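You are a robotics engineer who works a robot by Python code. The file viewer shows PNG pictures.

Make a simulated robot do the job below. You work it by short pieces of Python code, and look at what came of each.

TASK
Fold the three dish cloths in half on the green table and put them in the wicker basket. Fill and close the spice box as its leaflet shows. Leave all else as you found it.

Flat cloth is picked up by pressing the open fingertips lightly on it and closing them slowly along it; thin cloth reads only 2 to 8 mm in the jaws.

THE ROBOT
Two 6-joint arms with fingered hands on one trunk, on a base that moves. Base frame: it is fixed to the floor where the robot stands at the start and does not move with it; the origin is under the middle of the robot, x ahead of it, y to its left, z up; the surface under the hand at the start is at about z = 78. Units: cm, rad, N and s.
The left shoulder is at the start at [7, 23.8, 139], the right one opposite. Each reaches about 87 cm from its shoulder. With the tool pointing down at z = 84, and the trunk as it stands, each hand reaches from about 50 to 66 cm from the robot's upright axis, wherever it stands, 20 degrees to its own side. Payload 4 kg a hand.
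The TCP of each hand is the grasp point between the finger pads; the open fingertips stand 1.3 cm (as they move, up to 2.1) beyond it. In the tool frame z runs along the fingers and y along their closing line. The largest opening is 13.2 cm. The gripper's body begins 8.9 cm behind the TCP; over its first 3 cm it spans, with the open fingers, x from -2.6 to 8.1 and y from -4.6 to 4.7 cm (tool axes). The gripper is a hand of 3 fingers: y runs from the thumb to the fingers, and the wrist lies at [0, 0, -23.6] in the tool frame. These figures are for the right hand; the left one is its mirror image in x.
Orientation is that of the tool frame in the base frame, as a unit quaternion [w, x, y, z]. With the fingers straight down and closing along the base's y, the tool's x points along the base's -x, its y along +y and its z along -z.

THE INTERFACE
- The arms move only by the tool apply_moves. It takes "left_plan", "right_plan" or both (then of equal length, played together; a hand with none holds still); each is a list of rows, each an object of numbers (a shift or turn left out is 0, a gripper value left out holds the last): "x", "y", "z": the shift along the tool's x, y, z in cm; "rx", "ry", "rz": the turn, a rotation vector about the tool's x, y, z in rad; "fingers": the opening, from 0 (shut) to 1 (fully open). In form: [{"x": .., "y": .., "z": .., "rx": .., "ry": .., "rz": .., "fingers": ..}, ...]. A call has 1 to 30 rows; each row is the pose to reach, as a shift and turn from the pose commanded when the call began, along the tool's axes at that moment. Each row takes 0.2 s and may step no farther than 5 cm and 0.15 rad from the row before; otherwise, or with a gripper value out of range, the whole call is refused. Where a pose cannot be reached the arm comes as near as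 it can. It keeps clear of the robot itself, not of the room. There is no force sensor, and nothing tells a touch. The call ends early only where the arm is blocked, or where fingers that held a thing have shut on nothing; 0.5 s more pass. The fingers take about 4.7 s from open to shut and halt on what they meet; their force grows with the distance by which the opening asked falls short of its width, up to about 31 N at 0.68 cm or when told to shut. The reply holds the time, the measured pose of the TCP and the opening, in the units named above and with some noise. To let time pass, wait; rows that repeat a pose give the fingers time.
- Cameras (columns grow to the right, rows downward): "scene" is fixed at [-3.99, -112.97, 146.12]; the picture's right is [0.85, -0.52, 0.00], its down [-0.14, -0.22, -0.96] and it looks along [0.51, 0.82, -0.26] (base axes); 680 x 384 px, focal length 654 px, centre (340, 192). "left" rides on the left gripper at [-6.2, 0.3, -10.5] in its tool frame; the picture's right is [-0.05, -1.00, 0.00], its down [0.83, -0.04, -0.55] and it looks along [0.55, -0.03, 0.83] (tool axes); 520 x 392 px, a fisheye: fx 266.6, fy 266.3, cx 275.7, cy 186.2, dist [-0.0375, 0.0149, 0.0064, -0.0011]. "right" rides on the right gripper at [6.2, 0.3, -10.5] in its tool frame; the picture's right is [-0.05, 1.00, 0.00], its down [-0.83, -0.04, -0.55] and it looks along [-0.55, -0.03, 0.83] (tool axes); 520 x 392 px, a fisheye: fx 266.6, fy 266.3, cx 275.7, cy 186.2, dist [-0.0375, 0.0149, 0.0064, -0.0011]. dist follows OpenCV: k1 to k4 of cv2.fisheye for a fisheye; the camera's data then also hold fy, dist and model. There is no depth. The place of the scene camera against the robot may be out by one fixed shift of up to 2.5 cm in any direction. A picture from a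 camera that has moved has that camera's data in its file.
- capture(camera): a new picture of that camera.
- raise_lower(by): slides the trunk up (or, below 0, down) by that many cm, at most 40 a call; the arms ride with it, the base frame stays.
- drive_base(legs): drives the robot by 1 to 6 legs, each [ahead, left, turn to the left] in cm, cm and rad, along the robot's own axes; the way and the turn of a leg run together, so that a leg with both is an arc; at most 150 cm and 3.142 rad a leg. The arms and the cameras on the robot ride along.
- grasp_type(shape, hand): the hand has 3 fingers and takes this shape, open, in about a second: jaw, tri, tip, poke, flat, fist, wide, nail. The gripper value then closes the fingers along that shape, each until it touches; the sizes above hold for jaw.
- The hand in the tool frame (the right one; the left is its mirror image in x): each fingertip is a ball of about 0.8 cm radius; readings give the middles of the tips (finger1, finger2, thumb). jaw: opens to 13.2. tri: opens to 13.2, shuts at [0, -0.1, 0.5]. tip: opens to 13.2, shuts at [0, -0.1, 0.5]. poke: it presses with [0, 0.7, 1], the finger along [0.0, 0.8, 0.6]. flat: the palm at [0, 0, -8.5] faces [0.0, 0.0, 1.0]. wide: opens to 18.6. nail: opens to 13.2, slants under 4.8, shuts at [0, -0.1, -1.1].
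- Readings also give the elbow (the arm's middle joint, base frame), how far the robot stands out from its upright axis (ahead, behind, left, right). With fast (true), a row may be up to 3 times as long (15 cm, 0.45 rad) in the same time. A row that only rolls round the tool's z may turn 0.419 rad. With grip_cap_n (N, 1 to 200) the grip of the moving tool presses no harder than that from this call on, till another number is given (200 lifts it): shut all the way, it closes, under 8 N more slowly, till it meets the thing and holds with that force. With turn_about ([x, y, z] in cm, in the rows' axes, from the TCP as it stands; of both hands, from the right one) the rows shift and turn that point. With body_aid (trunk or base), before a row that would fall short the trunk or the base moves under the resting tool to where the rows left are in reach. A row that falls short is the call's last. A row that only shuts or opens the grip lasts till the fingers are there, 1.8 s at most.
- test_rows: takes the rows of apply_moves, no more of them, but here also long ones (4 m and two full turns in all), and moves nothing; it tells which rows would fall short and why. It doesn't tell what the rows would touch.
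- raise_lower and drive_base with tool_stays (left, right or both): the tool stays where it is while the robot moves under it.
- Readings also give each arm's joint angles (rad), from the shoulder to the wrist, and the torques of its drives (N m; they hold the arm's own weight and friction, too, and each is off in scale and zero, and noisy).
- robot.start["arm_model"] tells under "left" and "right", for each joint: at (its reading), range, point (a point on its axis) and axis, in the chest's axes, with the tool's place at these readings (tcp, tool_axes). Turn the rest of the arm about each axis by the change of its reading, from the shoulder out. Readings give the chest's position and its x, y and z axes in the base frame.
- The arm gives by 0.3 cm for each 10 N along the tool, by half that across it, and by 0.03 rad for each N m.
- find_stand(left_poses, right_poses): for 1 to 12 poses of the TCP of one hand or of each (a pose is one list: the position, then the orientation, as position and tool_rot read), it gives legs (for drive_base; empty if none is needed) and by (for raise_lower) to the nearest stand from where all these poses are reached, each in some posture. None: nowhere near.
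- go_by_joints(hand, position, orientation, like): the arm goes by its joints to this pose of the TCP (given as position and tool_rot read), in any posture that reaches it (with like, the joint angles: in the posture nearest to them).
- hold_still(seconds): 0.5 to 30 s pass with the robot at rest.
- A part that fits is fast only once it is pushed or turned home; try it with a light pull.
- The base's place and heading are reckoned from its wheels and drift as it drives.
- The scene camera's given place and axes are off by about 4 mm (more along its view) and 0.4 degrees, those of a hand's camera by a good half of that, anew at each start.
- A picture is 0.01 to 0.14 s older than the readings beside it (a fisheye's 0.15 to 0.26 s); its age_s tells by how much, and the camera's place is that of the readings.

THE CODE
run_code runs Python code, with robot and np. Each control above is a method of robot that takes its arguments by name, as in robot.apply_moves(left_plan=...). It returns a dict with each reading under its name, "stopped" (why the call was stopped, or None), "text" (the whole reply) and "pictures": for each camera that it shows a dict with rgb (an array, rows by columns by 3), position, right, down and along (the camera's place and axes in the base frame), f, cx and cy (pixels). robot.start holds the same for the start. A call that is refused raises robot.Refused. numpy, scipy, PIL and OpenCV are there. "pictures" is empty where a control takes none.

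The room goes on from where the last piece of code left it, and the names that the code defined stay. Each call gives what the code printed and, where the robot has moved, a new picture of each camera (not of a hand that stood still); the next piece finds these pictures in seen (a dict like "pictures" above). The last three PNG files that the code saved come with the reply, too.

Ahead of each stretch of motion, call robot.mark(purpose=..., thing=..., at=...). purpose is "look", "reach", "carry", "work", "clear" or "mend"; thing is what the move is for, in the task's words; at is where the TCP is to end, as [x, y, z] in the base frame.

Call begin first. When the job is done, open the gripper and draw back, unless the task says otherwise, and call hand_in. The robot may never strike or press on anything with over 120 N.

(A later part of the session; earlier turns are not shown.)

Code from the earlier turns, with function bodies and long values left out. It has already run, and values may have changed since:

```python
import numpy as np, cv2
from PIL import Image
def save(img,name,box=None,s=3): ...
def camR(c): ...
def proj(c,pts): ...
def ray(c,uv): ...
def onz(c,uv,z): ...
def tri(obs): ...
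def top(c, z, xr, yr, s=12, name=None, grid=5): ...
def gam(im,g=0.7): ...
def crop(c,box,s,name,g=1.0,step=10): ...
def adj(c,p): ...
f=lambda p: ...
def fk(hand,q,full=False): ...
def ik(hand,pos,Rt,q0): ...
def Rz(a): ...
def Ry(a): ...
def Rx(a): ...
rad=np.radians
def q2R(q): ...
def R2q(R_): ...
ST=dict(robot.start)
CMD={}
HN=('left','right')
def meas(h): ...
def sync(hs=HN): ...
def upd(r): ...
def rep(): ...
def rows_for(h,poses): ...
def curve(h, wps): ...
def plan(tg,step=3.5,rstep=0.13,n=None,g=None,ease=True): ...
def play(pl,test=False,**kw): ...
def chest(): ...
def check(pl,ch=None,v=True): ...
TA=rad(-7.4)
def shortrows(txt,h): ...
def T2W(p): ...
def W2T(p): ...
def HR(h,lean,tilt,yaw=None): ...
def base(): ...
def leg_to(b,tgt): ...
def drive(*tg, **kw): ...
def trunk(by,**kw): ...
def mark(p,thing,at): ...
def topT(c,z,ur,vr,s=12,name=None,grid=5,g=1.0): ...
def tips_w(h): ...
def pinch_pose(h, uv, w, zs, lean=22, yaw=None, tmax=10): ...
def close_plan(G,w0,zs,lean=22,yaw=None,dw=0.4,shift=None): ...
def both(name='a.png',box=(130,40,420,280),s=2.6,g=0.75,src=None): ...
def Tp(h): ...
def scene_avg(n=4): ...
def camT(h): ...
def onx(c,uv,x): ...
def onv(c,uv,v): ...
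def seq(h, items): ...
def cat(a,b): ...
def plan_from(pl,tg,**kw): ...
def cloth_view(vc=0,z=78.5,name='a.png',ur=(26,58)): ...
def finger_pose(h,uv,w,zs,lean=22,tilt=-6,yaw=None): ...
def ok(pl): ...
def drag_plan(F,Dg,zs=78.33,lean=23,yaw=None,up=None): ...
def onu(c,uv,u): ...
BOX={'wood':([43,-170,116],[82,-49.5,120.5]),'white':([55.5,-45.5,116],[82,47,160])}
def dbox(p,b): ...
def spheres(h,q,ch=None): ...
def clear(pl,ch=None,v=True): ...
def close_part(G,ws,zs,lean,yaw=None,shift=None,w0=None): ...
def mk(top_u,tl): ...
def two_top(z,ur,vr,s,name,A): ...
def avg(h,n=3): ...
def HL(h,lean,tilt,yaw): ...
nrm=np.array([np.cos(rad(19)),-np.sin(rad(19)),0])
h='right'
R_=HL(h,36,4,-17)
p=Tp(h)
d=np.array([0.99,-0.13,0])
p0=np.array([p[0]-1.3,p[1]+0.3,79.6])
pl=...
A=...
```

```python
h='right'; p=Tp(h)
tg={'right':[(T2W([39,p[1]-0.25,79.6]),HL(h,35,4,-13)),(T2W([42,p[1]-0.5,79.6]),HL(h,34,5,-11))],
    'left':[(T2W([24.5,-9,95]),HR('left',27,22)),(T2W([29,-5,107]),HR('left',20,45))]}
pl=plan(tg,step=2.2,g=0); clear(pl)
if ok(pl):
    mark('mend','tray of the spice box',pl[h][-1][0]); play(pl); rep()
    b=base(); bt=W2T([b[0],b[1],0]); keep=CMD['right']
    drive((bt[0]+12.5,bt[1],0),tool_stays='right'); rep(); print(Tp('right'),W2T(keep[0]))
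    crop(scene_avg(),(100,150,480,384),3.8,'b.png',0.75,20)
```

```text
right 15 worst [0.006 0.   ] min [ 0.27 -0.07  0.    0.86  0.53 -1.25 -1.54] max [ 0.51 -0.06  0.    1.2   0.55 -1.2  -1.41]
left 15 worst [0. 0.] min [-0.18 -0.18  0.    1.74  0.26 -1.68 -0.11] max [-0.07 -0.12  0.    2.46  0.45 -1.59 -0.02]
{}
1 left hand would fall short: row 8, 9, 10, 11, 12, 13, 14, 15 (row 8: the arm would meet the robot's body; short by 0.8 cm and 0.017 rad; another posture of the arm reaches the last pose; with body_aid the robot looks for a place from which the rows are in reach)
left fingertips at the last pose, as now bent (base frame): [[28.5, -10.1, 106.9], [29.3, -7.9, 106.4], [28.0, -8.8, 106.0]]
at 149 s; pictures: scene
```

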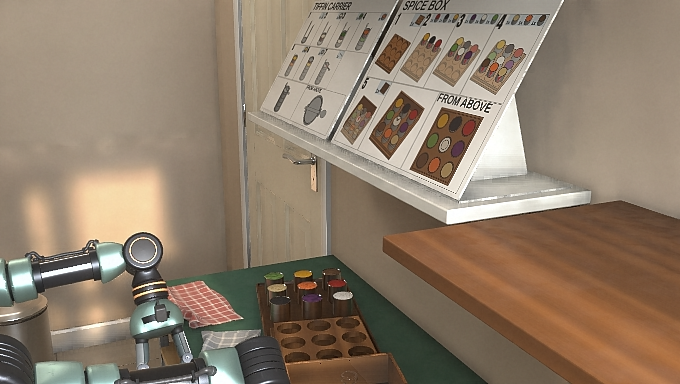

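```python
tg['left']=[(T2W([24.5,-7.5,95]),HR('left',28,22)),(T2W([30,-4,107]),HR('left',22,45))]
pl=plan(tg,step=2.2,g=0); clear(pl)
if ok(pl):
    mark('mend','tray of the spice box',pl[h][-1][0]); play(pl); rep()
    b=base(); bt=W2T([b[0],b[1],0]); keep=CMD['right']
    drive((bt[0]+12.5,bt[1],0),tool_stays='right'); rep(); print(Tp('right'),W2T(keep[0]))
    crop(scene_avg(),(100,150,480,384),3.8,'b.png',0.75,20)
```

```text
right 15 worst [0.006 0.   ] min [ 0.27 -0.07  0.    0.86  0.53 -1.25 -1.54] max [ 0.51 -0.06  0.    1.2   0.55 -1.2  -1.41]
left 15 worst [0. 0.] min [-0.17 -0.11  0.    1.74  0.41 -1.65 -0.02] max [-0.07  0.04  0.    2.42  0.46 -1.54  0.02]
{}
left [ 29.3   -7.86 106.73] z [ 0.6   -0.458 -0.656] y [ 0.705 -0.085  0.704] w 0.0 q [-0.09  0.04  0.    2.42  0.42 -1.53  0.02] err [ 0.07 -0.03 -0.27]
right [ 37.7  -32.54  79.58] z [ 0.242  0.505 -0.828] y [0.22  0.803 0.554] w 0.0 q [ 0.47 -0.06  0.    0.92  0.54 -1.22 -1.52] err [-0.44 -0.1  -0.02]
base [-19.86, -17.1, -0.126] chest [-19.69, -17.01, 134.93] t 152.3
base T [ -4.73 -19.48] -0.11
left [ 41.75  -9.54 106.72] z [ 0.599 -0.458 -0.656] y [ 0.704 -0.088  0.705] w 0.0 q [-0.09  0.04  0.    2.42  0.42 -1.54  0.02] err [0. 0. 0.]
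right [ 37.96 -32.41  79.64] z [ 0.241  0.506 -0.828] y [0.215 0.805 0.554] w 0.0 q [ 0.03 -0.09  0.    1.51  0.49 -1.37 -1.47] err [0. 0. 0.]
base [-7.2, -18.71, -0.131] chest [-7.23, -18.59, 134.93] t 155.6
[ 41.81810261 -27.25098153  79.64      ] [ 42.         -27.25882943  79.6       ]
at 156 s; pictures: scene, right, left, b.png
```

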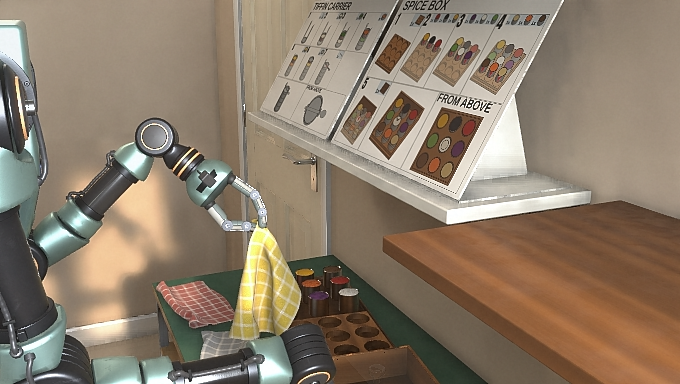

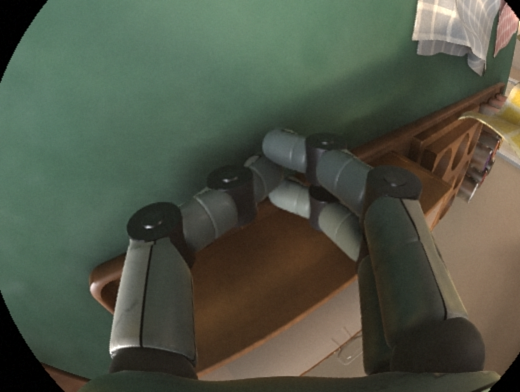

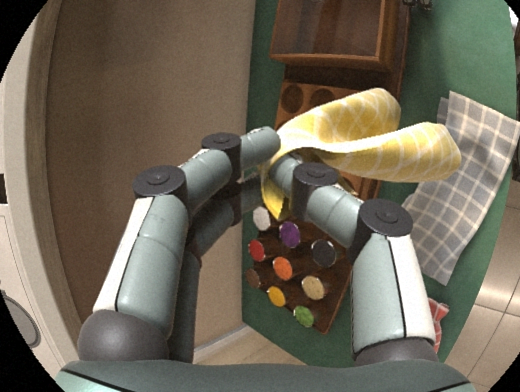

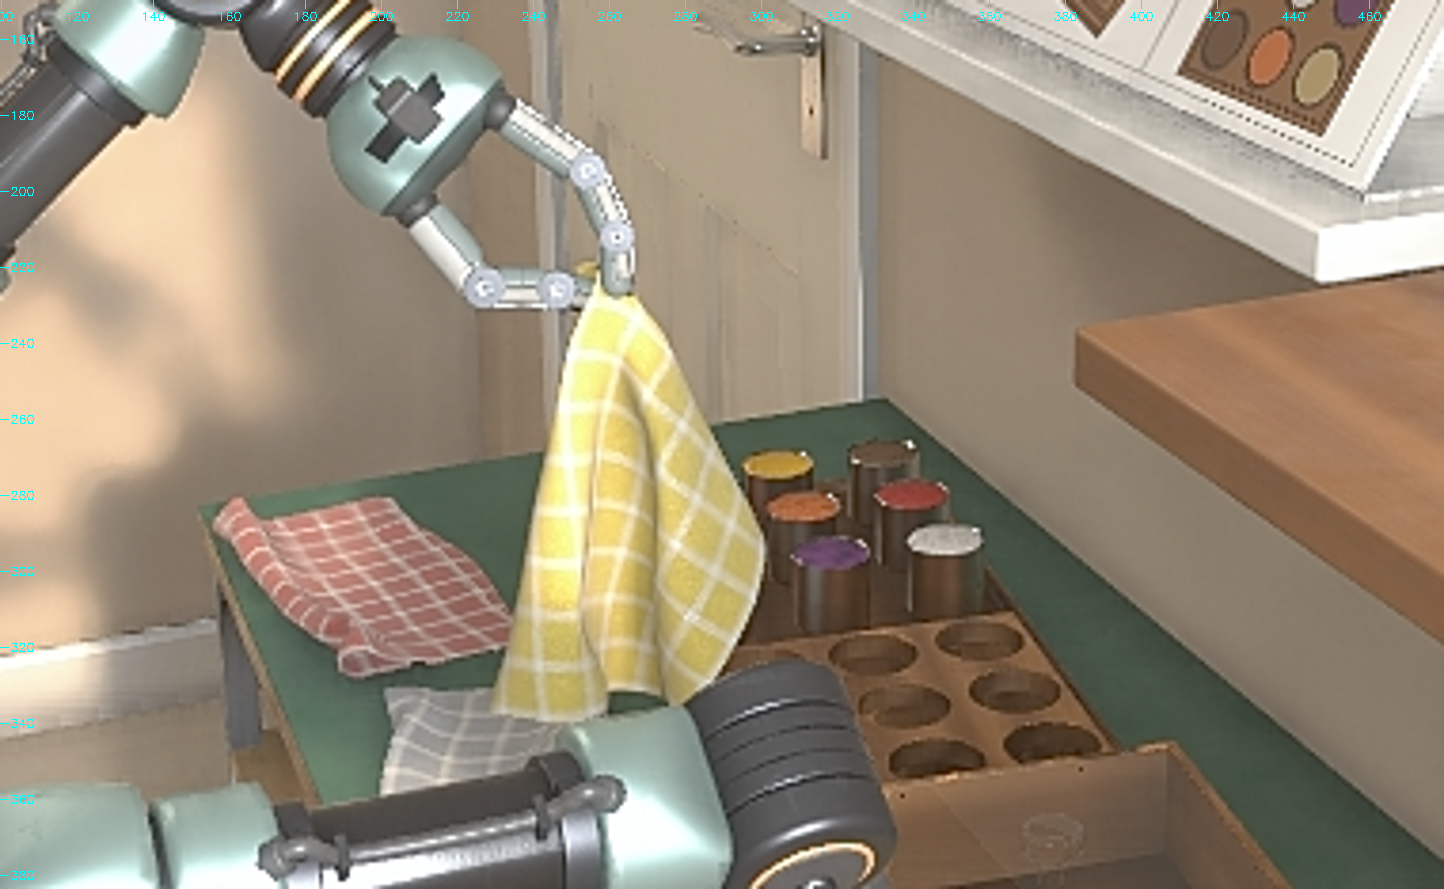

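```python
L3=avg('left',3)
topT(L3,79.3,(22,86),(-45,50),14,'a.png',5,0.7)
save(gam(L3['rgb'],0.7),'b.png',(0,0,260,392),3)
for uw in (79.5,81): print(uw,[onu(L3,p,uw).round(1).tolist() for p in ([75,100],[58,200],[70,300])])
```

```text
79.5 [[79.5, -11.2, 113.4], [79.5, 4.2, 116.9], [79.5, 22.4, 119.0]]
81 [[81.0, -11.4, 113.4], [81.0, 4.5, 117.0], [81.0, 23.3, 119.1]]
at 158 s; pictures: a.png, b.png
```

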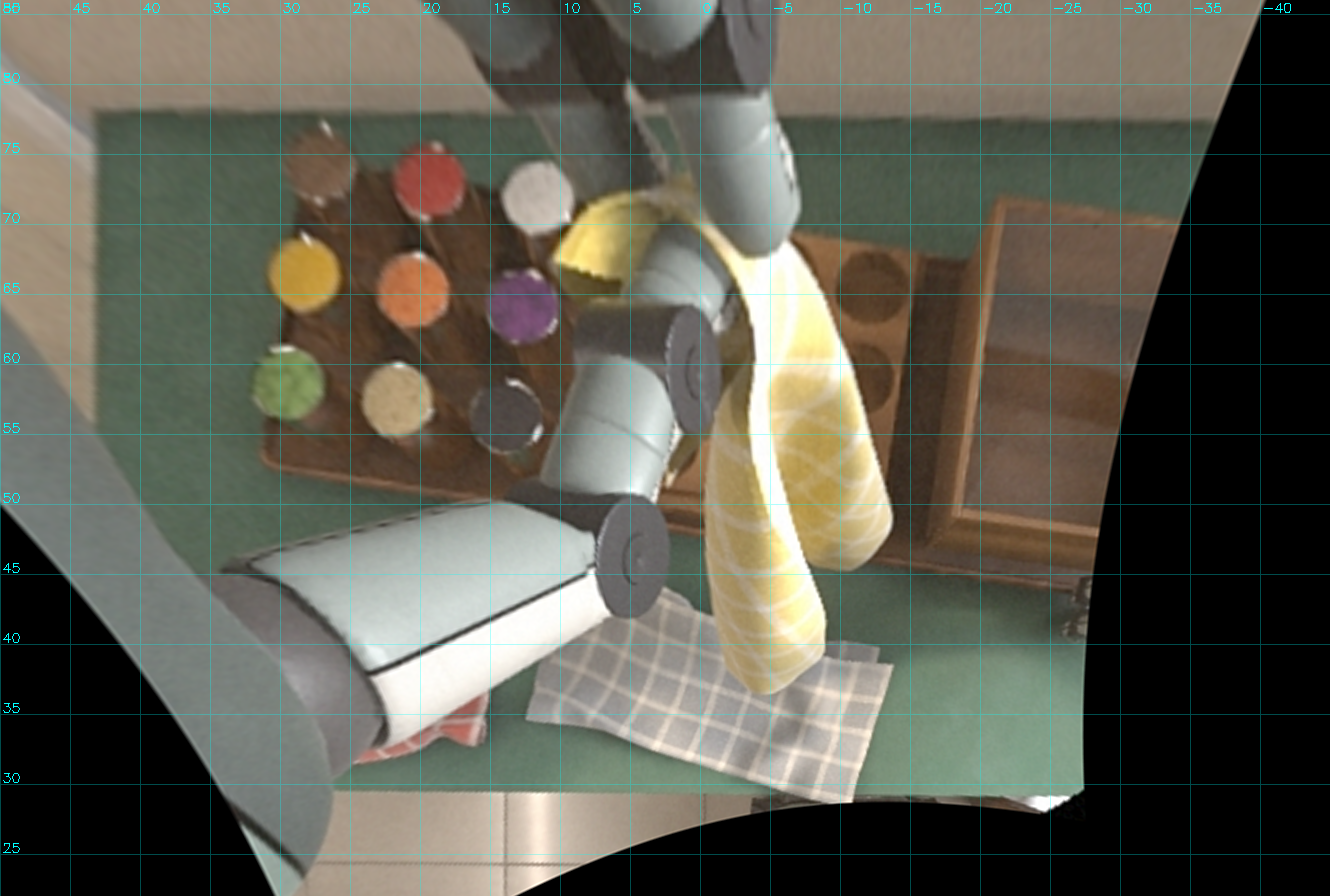

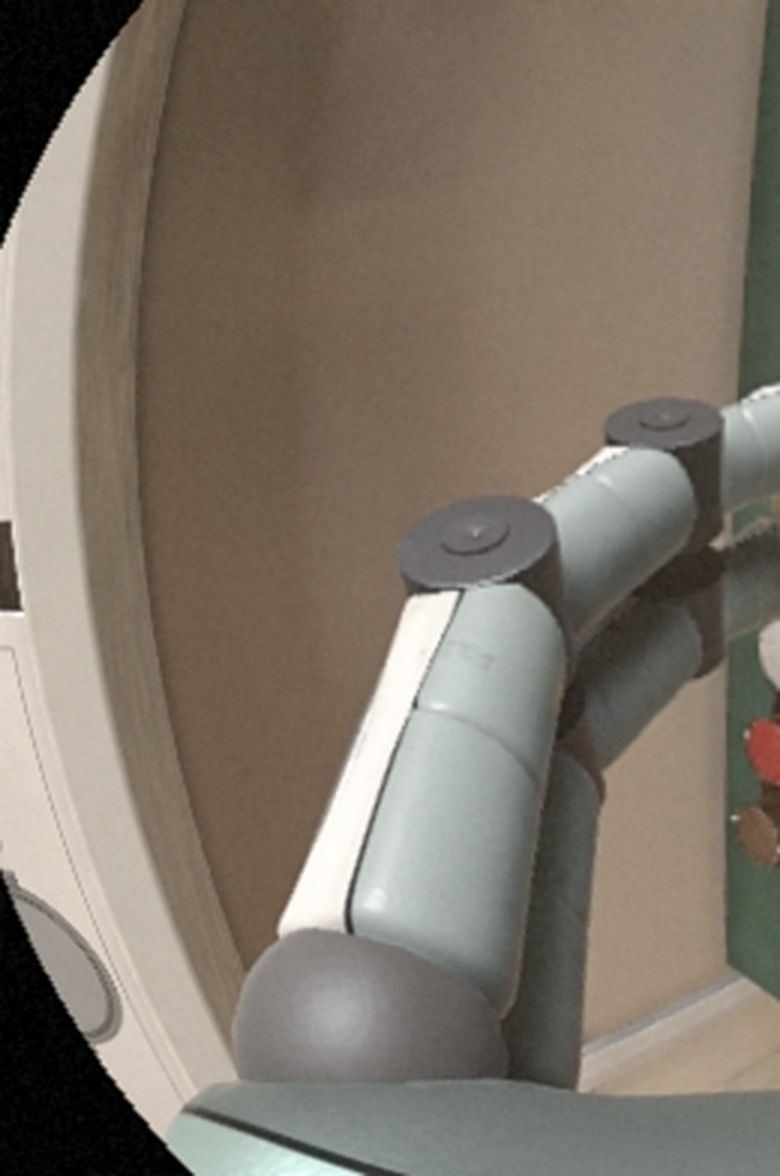

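```python
print([onu(L3,p,80).round(1).tolist() for p in ([45,130],[52,220])],[onu(L3,p,56).round(1).tolist() for p in ([25.5,130],[4,130])])
h='right'
pl=plan({h:[(T2W([47.5,-26.4,79.6]),HL(h,35,5,-6)),(T2W([53.5,-25.5,79.6]),HL(h,35,5,-1))]},step=1.0,g=0)
pl[h].append(pl[h][-1])
pl=plan_from(pl,{h:[(T2W([51,-26,81]),HL(h,35,5,-1)),(T2W([42,-31,86]),HL(h,25,15,0))]},step=2.5,g=0)
clear(pl)
if ok(pl):
    mark('mend','tray of the spice box',T2W([53.5,-25.5,79.6])); play(pl); rep()
    L3=avg('left',3); topT(L3,79.3,(22,86),(-45,50),14,'a.png',5,0.7)
    c=scene_avg(); crop(c,(100,150,480,384),3.8,'b.png',0.75,20)
```

```text
[[80.0, -6.8, 118.4], [80.0, 7.4, 118.6]] [[56.0, -6.4, 118.5], [56.0, -6.6, 120.3]]
right 24 worst [0.004 0.   ] min [-0.   -0.09  0.    0.74  0.36 -1.53 -1.71] max [ 0.57 -0.07  0.    1.78  0.58 -1.25 -1.48]
{('right', 'wood'): 9.4, ('right', 'white'): 11.3}
left [ 41.83  -9.55 106.68] z [ 0.599 -0.458 -0.656] y [ 0.704 -0.088  0.705] w 0.0 q [-0.09  0.04  0.    2.42  0.42 -1.54  0.02] err [ 0.08 -0.01 -0.04]
right [ 37.7  -36.2   85.96] z [ 0.29   0.39  -0.874] y [0.013 0.912 0.411] w 0.0 q [-0.01 -0.07  0.    1.79  0.37 -1.53 -1.6 ] err [ 0.04 -0.05 -0.04]
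base [-7.21, -18.71, -0.131] chest [-7.11, -18.61, 134.93] t 163.2
at 164 s; pictures: scene, right, a.png, b.png
```

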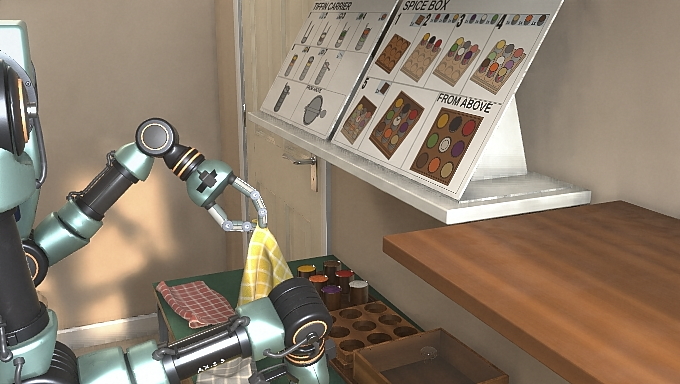

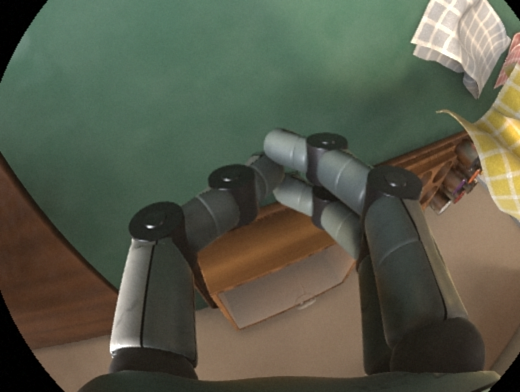

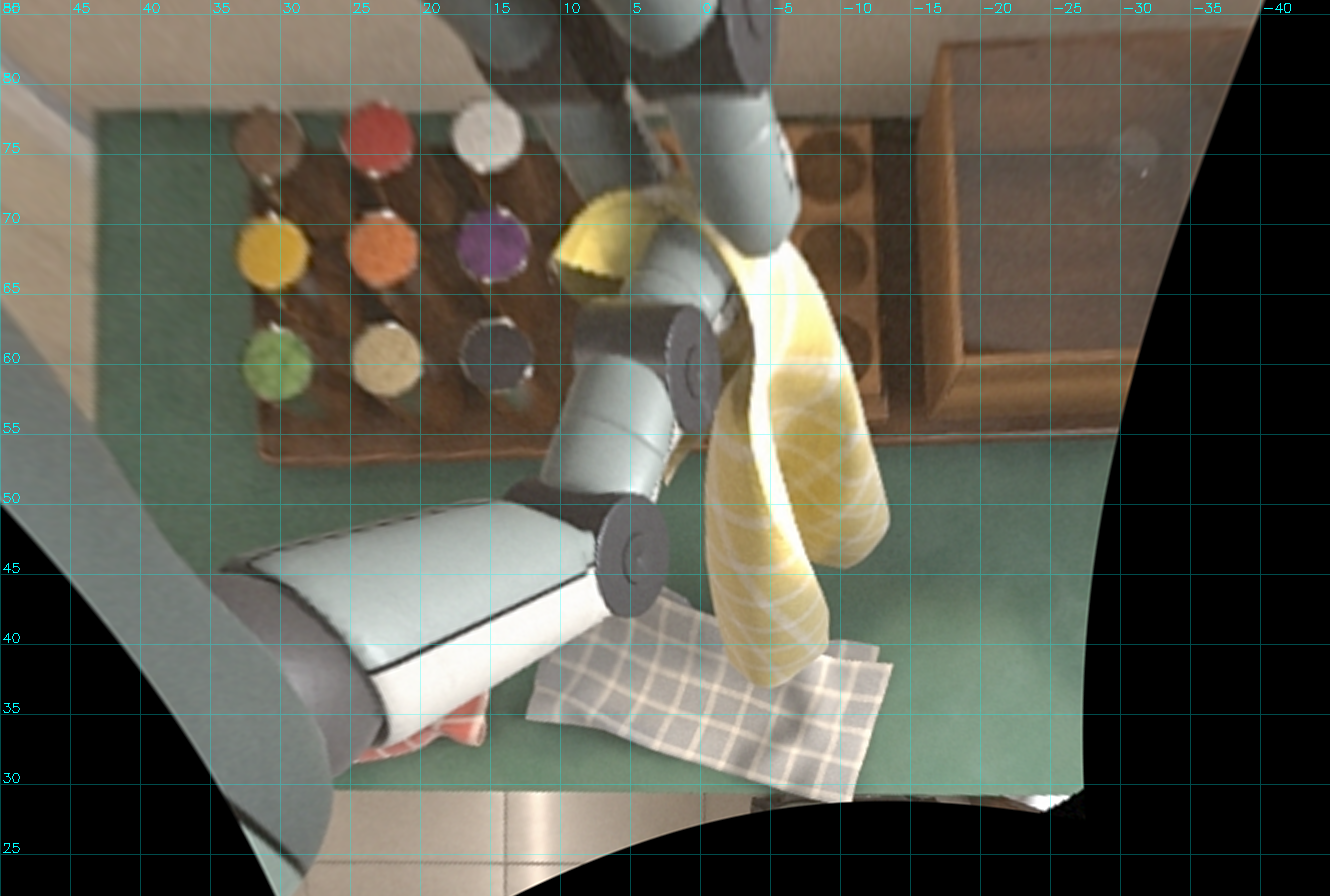

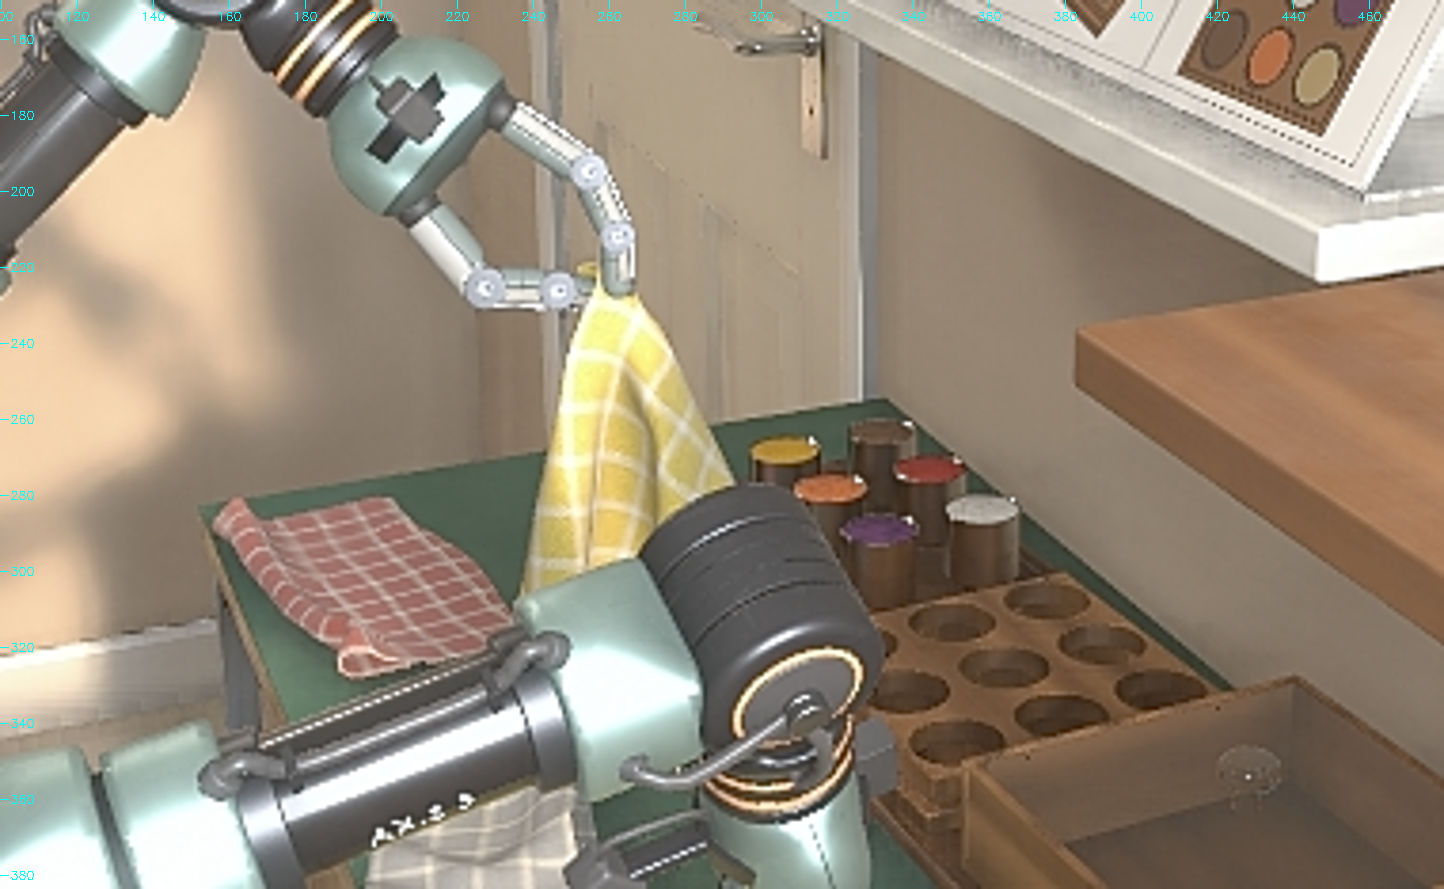

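```python
BOX['white']=([55.5,-46.5,117.5],[82,47,160]); BOX['wood']=([43,-170,117],[82,-50.5,121])
def virt(pose,bT,cz):
    # a pose meant for base bT=(u,v,deg) and chest height cz, expressed for the present stand
    p,R_=pose[0],pose[1]; b=base(); bw=T2W([bT[0],bT[1],0]); Rb=Rz(TA+rad(bT[2])); Rn=Rz(b[2]); M=Rn@Rb.T
    return (M@(p-bw)+[b[0],b[1],ST['chest position'][2]-cz],M@R_,None)
def vch(bT,cz):
    bw=T2W([bT[0],bT[1],0]); C=Rz(TA+rad(bT[2])); return bw+C@[0.35,0,0]+[0,0,cz],C
def vok(h,poses,bT,cz,v=True):
    r=robot.test_rows(**{h+'_plan':rows_for(h,[virt(p,bT,cz) for p in poses])})
    s=shortrows(r['text'],h)
    if v and s: print(r['text'][:200])
    return s
for bT in [(-13,-30,0),(-13,-30,-10),(-13,-30,-15),(-15,-36,0)]:
  for cz in (135,128):
    poses=[(T2W([40,v,z]),HR('left',l,t)) for v,z,l,t in [(-16,106,30,35),(-26,105,45,25),(-32,104,50,20),(-37,103,55,15),(-40,102,58,15),(-32,94,50,12),(-25,86,40,10),(-18,81,30,8)]]
    print(bT,cz,vok('left',poses,bT,cz,False))
```

```text
(-13, -30, 0) 135 [3, 4, 5, 6, 7]
(-13, -30, 0) 128 [3, 4, 5, 6, 7]
(-13, -30, -10) 135 [5]
(-13, -30, -10) 128 [5]
(-13, -30, -15) 135 []
(-13, -30, -15) 128 [1]
(-15, -36, 0) 135 [5]
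(-15, -36, 0) 128 [5]
at 164 s; pictures: scene
```

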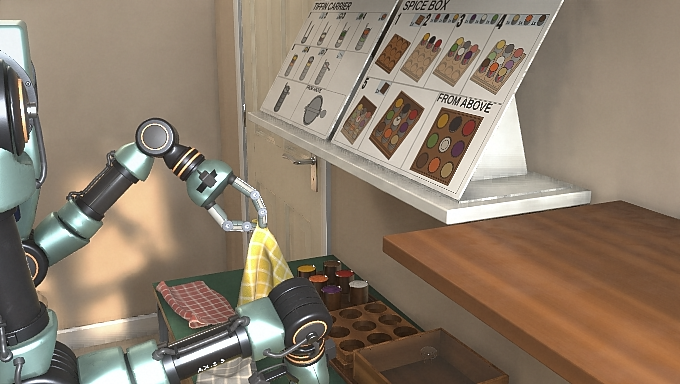

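```python
mark('mend','yellow dish cloth',T2W([41,-17.5,80.8]))
drive((-14,-30,-20)); rep(); print(Tp('left'),Tp('right'))
h='left'
way=[(39.5,-37,106.5,42,25),(41.5,-45,105,54,15),(41.5,-42,100.5,52,13),(41.5,-31,89,42,10),(41.5,-22,82.3,33,8),(41.5,-18,80.8,30,8)]
pl=plan({h:[(T2W([u,v,z]),HR(h,l,t)) for u,v,z,l,t in way]},step=2.4,g=0); clear(pl)
if ok(pl):
    play(pl); rep()
    A={k:avg(k,2) for k in HN}; two_top(78.6,(22,60),(-52,-8),16,'a.png',A)
```

```text
base T [-13.91 -29.56] -19.87
left [ 31.41 -36.17 106.74] z [ 0.406 -0.635 -0.657] y [ 0.632 -0.324  0.704] w 0.0 q [-0.09  0.04  0.    2.42  0.42 -1.54  0.02] err [0. 0. 0.]
right [ 18.47 -59.79  85.98] z [ 0.406  0.269 -0.873] y [0.323 0.852 0.412] w 0.0 q [-0.01 -0.07  0.    1.79  0.37 -1.53 -1.6 ] err [0. 0. 0.]
base [-17.6, -27.52, -0.476] chest [-17.67, -27.97, 134.93] t 166.4
[ 35.80692794 -31.82327625 106.74      ] [ 26.01685509 -56.91316413  85.98      ]
left 36 worst [0. 0.] min [-0.07 -0.1   0.    1.47  0.44 -1.62  0.06] max [ 0.28  0.45  0.    2.4   0.94 -1.23  0.41]
{('left', 'wood'): 9.3, ('left', 'white'): 11.8}
left [ 38.97 -23.09  80.71] z [ 0.052 -0.513 -0.857] y [ 0.982 -0.131  0.138] w 0.0 q [ 0.01  0.45  0.    1.48  0.94 -1.23  0.16] err [ 0.13  0.11 -0.09]
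right [ 18.6  -59.69  85.97] z [ 0.405  0.269 -0.874] y [0.323 0.852 0.412] w 0.0 q [-0.01 -0.07  0.    1.79  0.37 -1.53 -1.6 ] err [ 0.13  0.1  -0.01]
base [-17.6, -27.51, -0.476] chest [-17.48, -27.83, 134.93] t 175.1
at 175 s; pictures: scene, right, left, a.png
```

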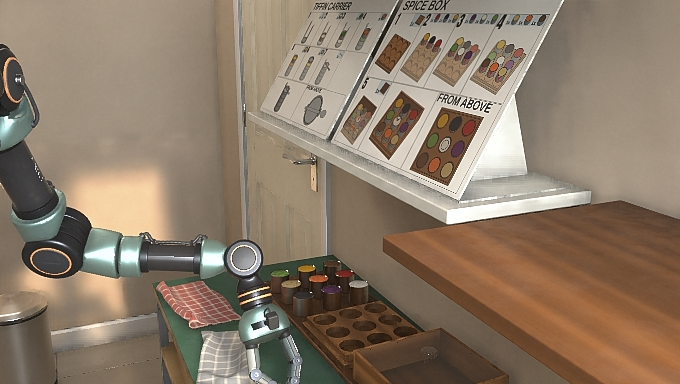

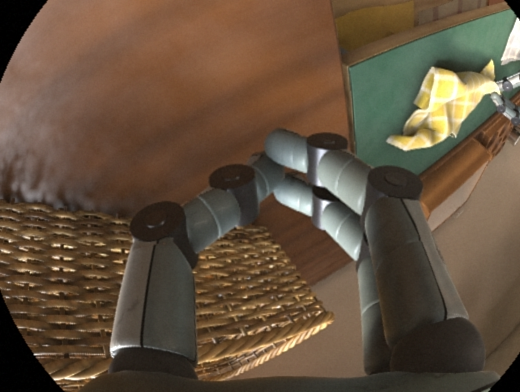

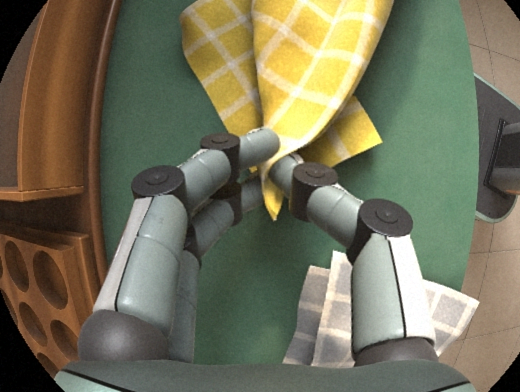

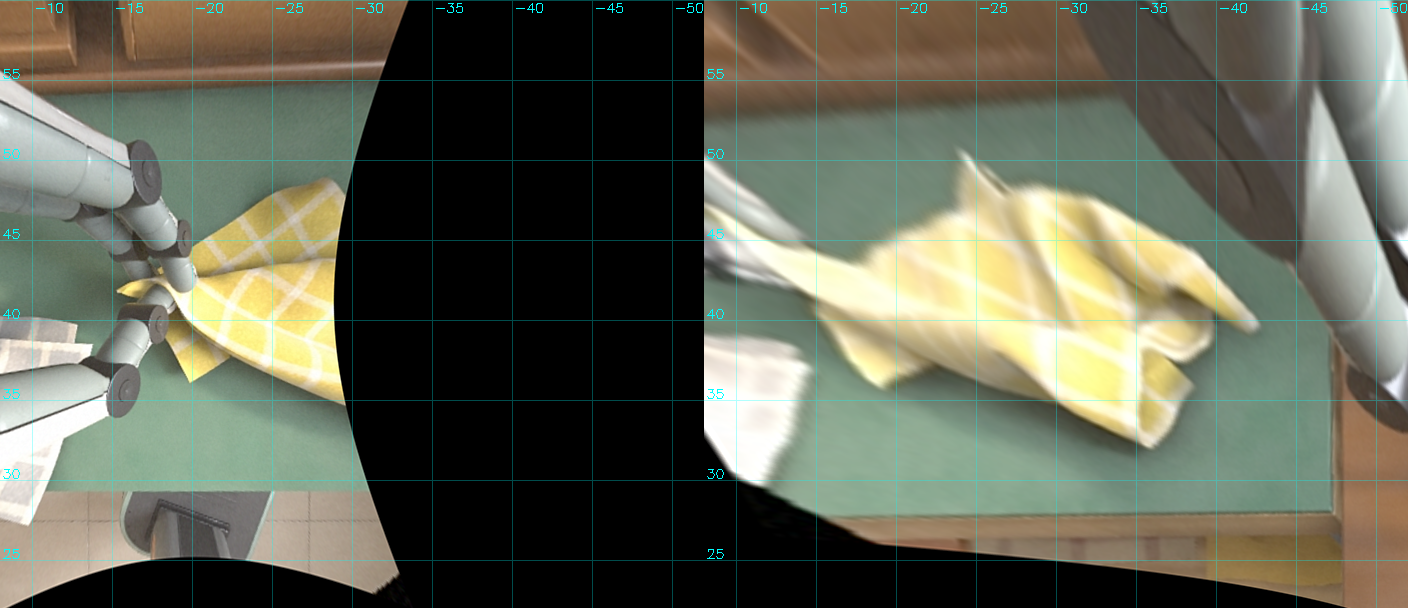

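```python
RB=seen['right']
mark('mend','yellow dish cloth',T2W([40,-39,87]))
drive((-14,-28.5,0),tool_stays='left'); print(Tp('left'),Tp('right'))
h='right'
pl=plan({h:[(T2W([39.5,-39,87]),HR(h,18,3))]},step=2.5,g=4.5/13.2); clear(pl)
if ok(pl):
    play(pl); rep()
    A={k:avg(k,2) for k in HN}; two_top(79,(26,56),(-48,-12),20,'a.png',A); save(gam(A['right']['rgb'],1.2),'b.png',(120,0,440,240),4)
```

```text
base T [-14.44 -29.06] -0.85
[ 41.72930586 -18.57011664  80.73      ] [ 32.7080823  -41.03915146  85.96      ]
right 16 worst [0. 0.] min [ 0.   -0.18  0.    1.39  0.14 -1.69 -1.54] max [ 0.36 -0.08  0.    1.78  0.35 -1.53  0.06]
{('right', 'wood'): 5.3}
1 right hand would fall short: row 12, 13, 14, 15, 16 (row 12: the arm would meet the robot's body; short by 0.4 cm and 0.105 rad; another posture of the arm reaches the last pose; with body_aid the robot looks for a place from which the rows are in reach)
right fingertips at the last pose, as now bent (base frame): [[34.5, -42.5, 86.9], [34.6, -44.8, 86.2], [33.6, -43.6, 86.7]]
at 178 s; pictures: scene, right, left
```

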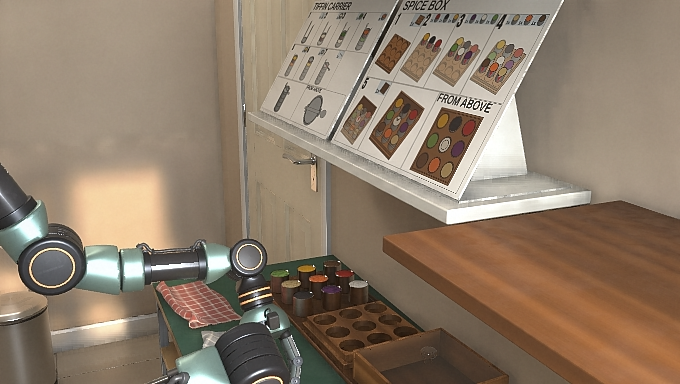

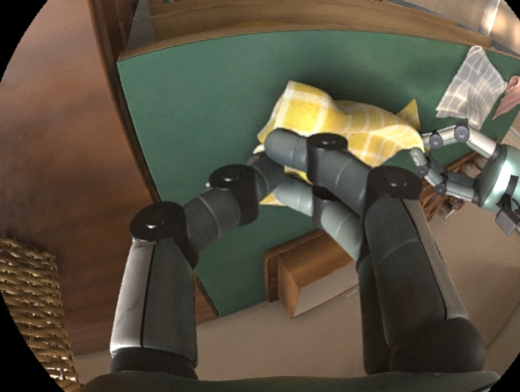

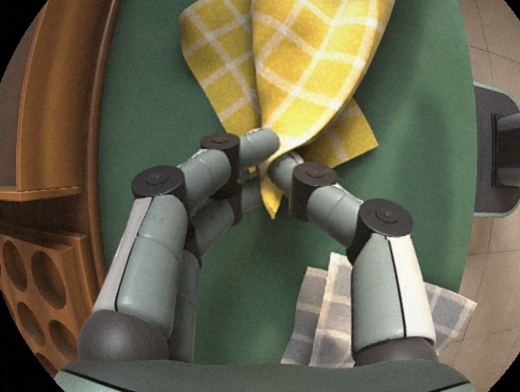

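```python
h='right'
pl=plan({h:[(T2W([39.5,-41,87]),HR(h,22,3))]},step=2.5,g=4.5/13.2); clear(pl)
if ok(pl):
    play(pl); rep()
    A={k:avg(k,2) for k in HN}; two_top(79,(26,56),(-48,-12),20,'a.png',A); save(gam(A['right']['rgb'],1.2),'b.png',(120,0,440,240),4)
```

```text
right 16 worst [0. 0.] min [ 0.01 -0.11  0.    1.39  0.26 -1.69 -1.54] max [ 0.36 -0.08  0.    1.78  0.36 -1.53  0.05]
{('right', 'wood'): 4.9}
left [ 39.01 -23.79  80.73] z [ 0.047 -0.514 -0.856] y [ 0.981 -0.137  0.135] w 0.0 q [ 0.37 -0.02  0.    1.14  0.52 -1.39 -0.09] err [0.02 0.   0.  ]
right [ 33.89 -45.75  86.99] z [ 0.095  0.366 -0.926] y [ 0.991 -0.126  0.052] w 4.39 q [ 0.35 -0.08  0.    1.41  0.31 -1.7   0.05] err [-0.   -0.   -0.01]
base [-18.06, -26.96, -0.144] chest [-17.29, -26.79, 134.93] t 181.9
at 182 s; pictures: scene, right, a.png, b.png
```

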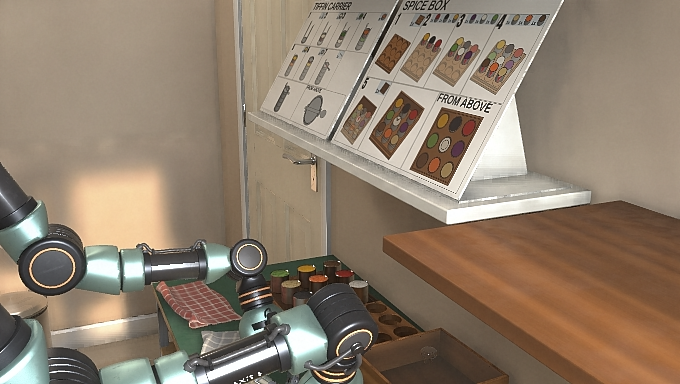

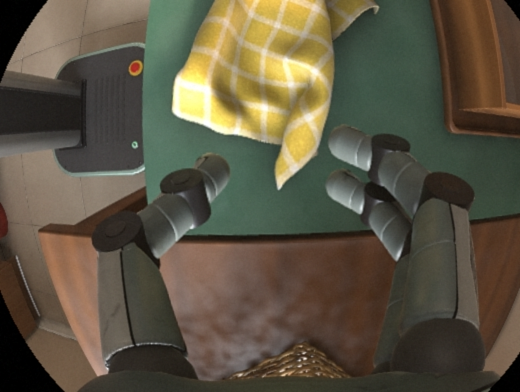

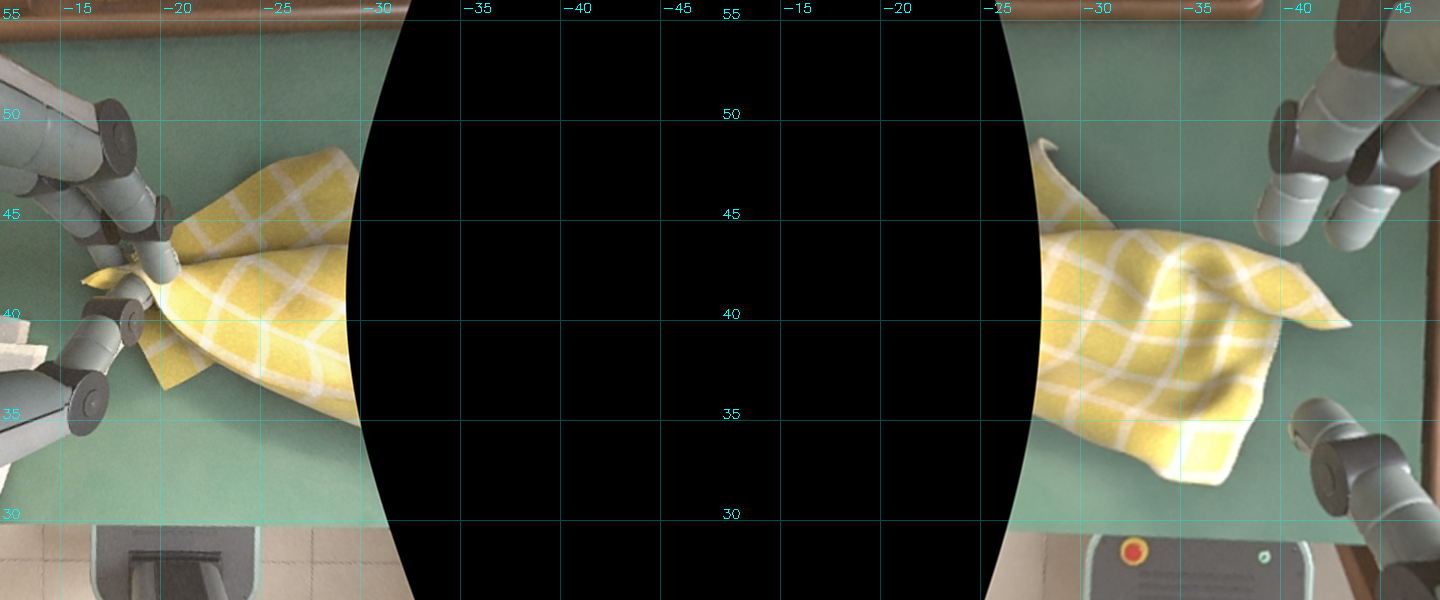

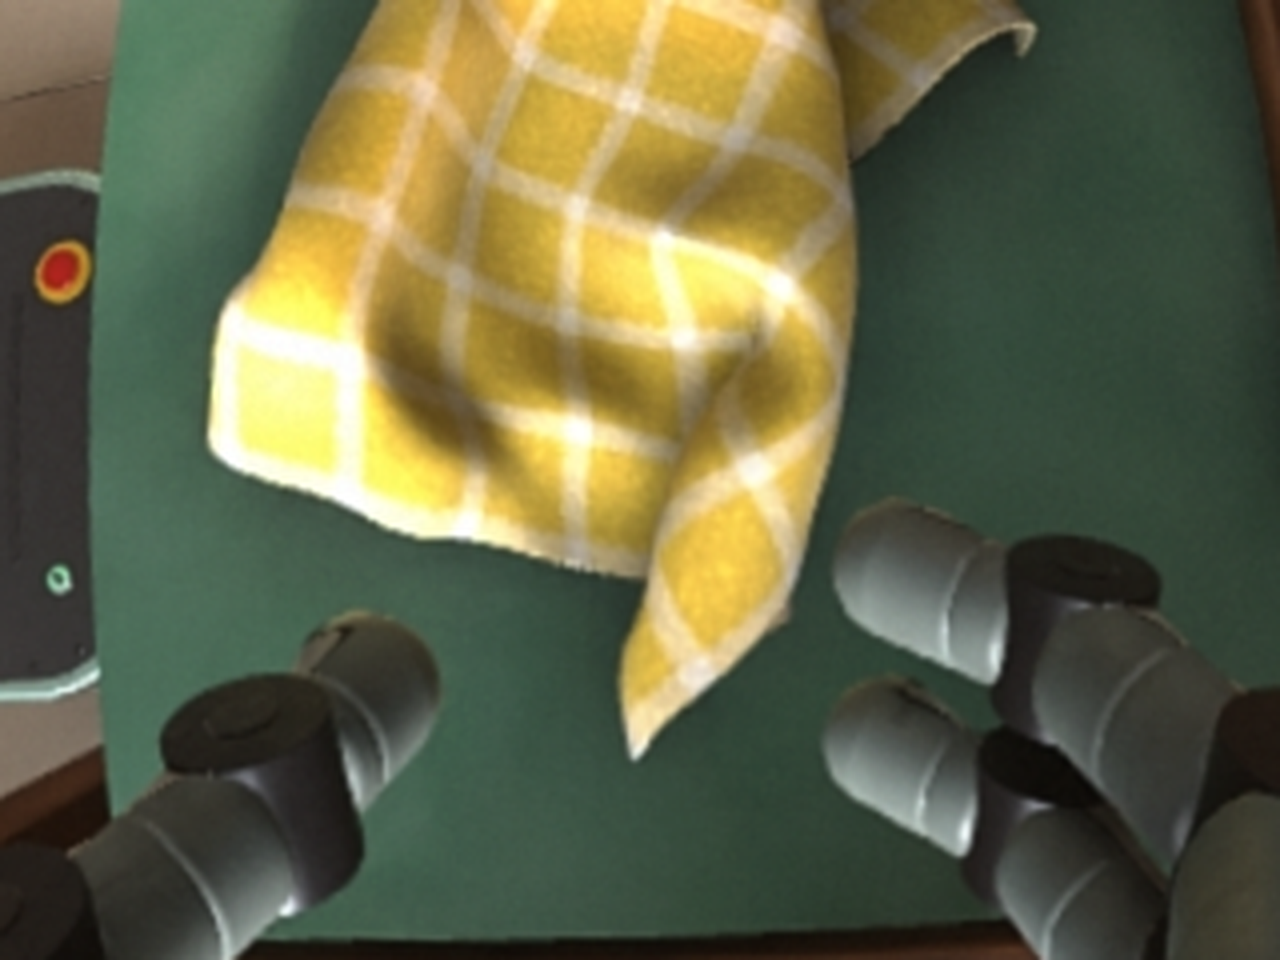

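```python
crop(RB,(375,45,515,165),9,'a.png',1.4,10)
m=np.maximum(topT(A['left'],80,(28,52),(-46,-14),36,None,0,1.3),topT(A['right'],80,(28,52),(-46,-14),36,None,0,1.3))
l=topT(A['left'],80,(28,52),(-46,-14),36,None,5,1.2); r_=topT(A['right'],80,(28,52),(-46,-14),36,None,5,1.2)
k=int(14.8*36); m=np.hstack([l[:,:k],r_[:,k:]]); Image.fromarray(m).save('b.png')
```

```text
at 182 s; pictures: a.png, b.png
```

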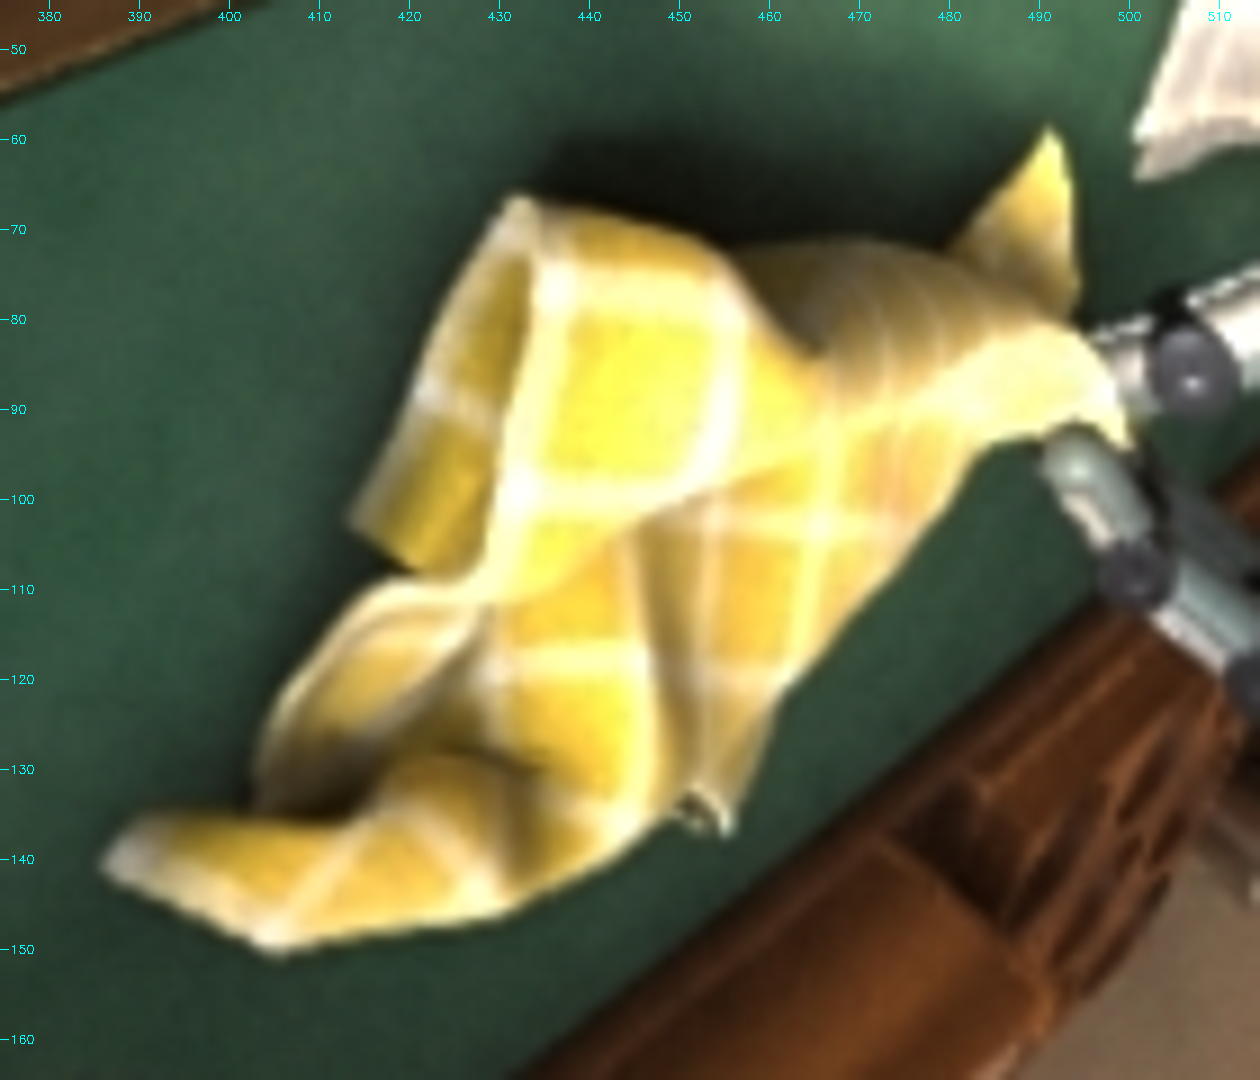

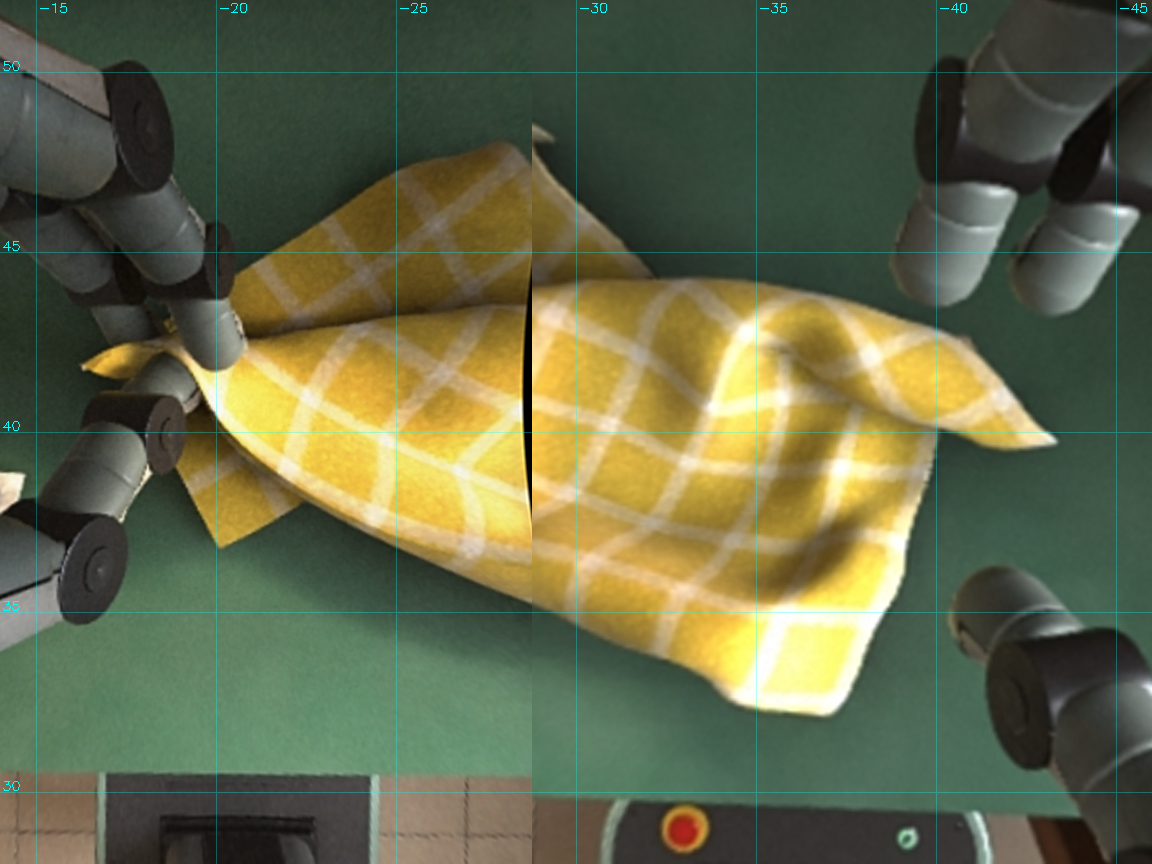

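```python
h='right'; G={h:(36.5,-36.3)}; LN={h:28}; yw=TA+rad(-12)
pl=plan({h:[pinch_pose(h,G[h],4.6,83,28,yw),pinch_pose(h,G[h],4.6,78.05,28,yw)]},step=1.5,g=4.6/13.2); pl[h].append(pl[h][-1])
pc=close_plan(G,4.6,78.05,LN,yw,dw=0.45)
if ok(cat(pl,pc)):
    mark('reach','yellow dish cloth',pl[h][-1][0]); play(cat(pl,pc)); rep()
    print(W2T(tips_w(h)).round(2).tolist(),ST[h+'_fingertips'])
    A={k:avg(k,1) for k in HN}; save(gam(A['right']['rgb'],1.0),'b.png',(120,0,440,260),4)
```

```text
left [ 38.99 -23.78  80.75] z [ 0.047 -0.514 -0.856] y [ 0.981 -0.137  0.135] w 0.0 q [ 0.37 -0.02  0.    1.13  0.52 -1.39 -0.09] err [0.   0.01 0.02]
right [ 31.41 -40.9   79.89] z [ 0.299  0.393 -0.87 ] y [ 0.93  -0.326  0.172] w 0.99 q [ 0.1  -0.17  0.    1.46  0.29 -1.31  0.11] err [-0.02 -0.   -0.05]
base [-18.06, -26.96, -0.144] chest [-17.36, -26.76, 134.93] t 186.9
[[37.3, -35.46, 80.29], [37.11, -37.61, 79.18], [35.93, -36.49, 79.85]] [[1.21, 0.71, 0.32], [-1.22, 0.77, 0.32], [-0.05, -0.48, -0.07]]
at 187 s; pictures: scene, right, b.png
```

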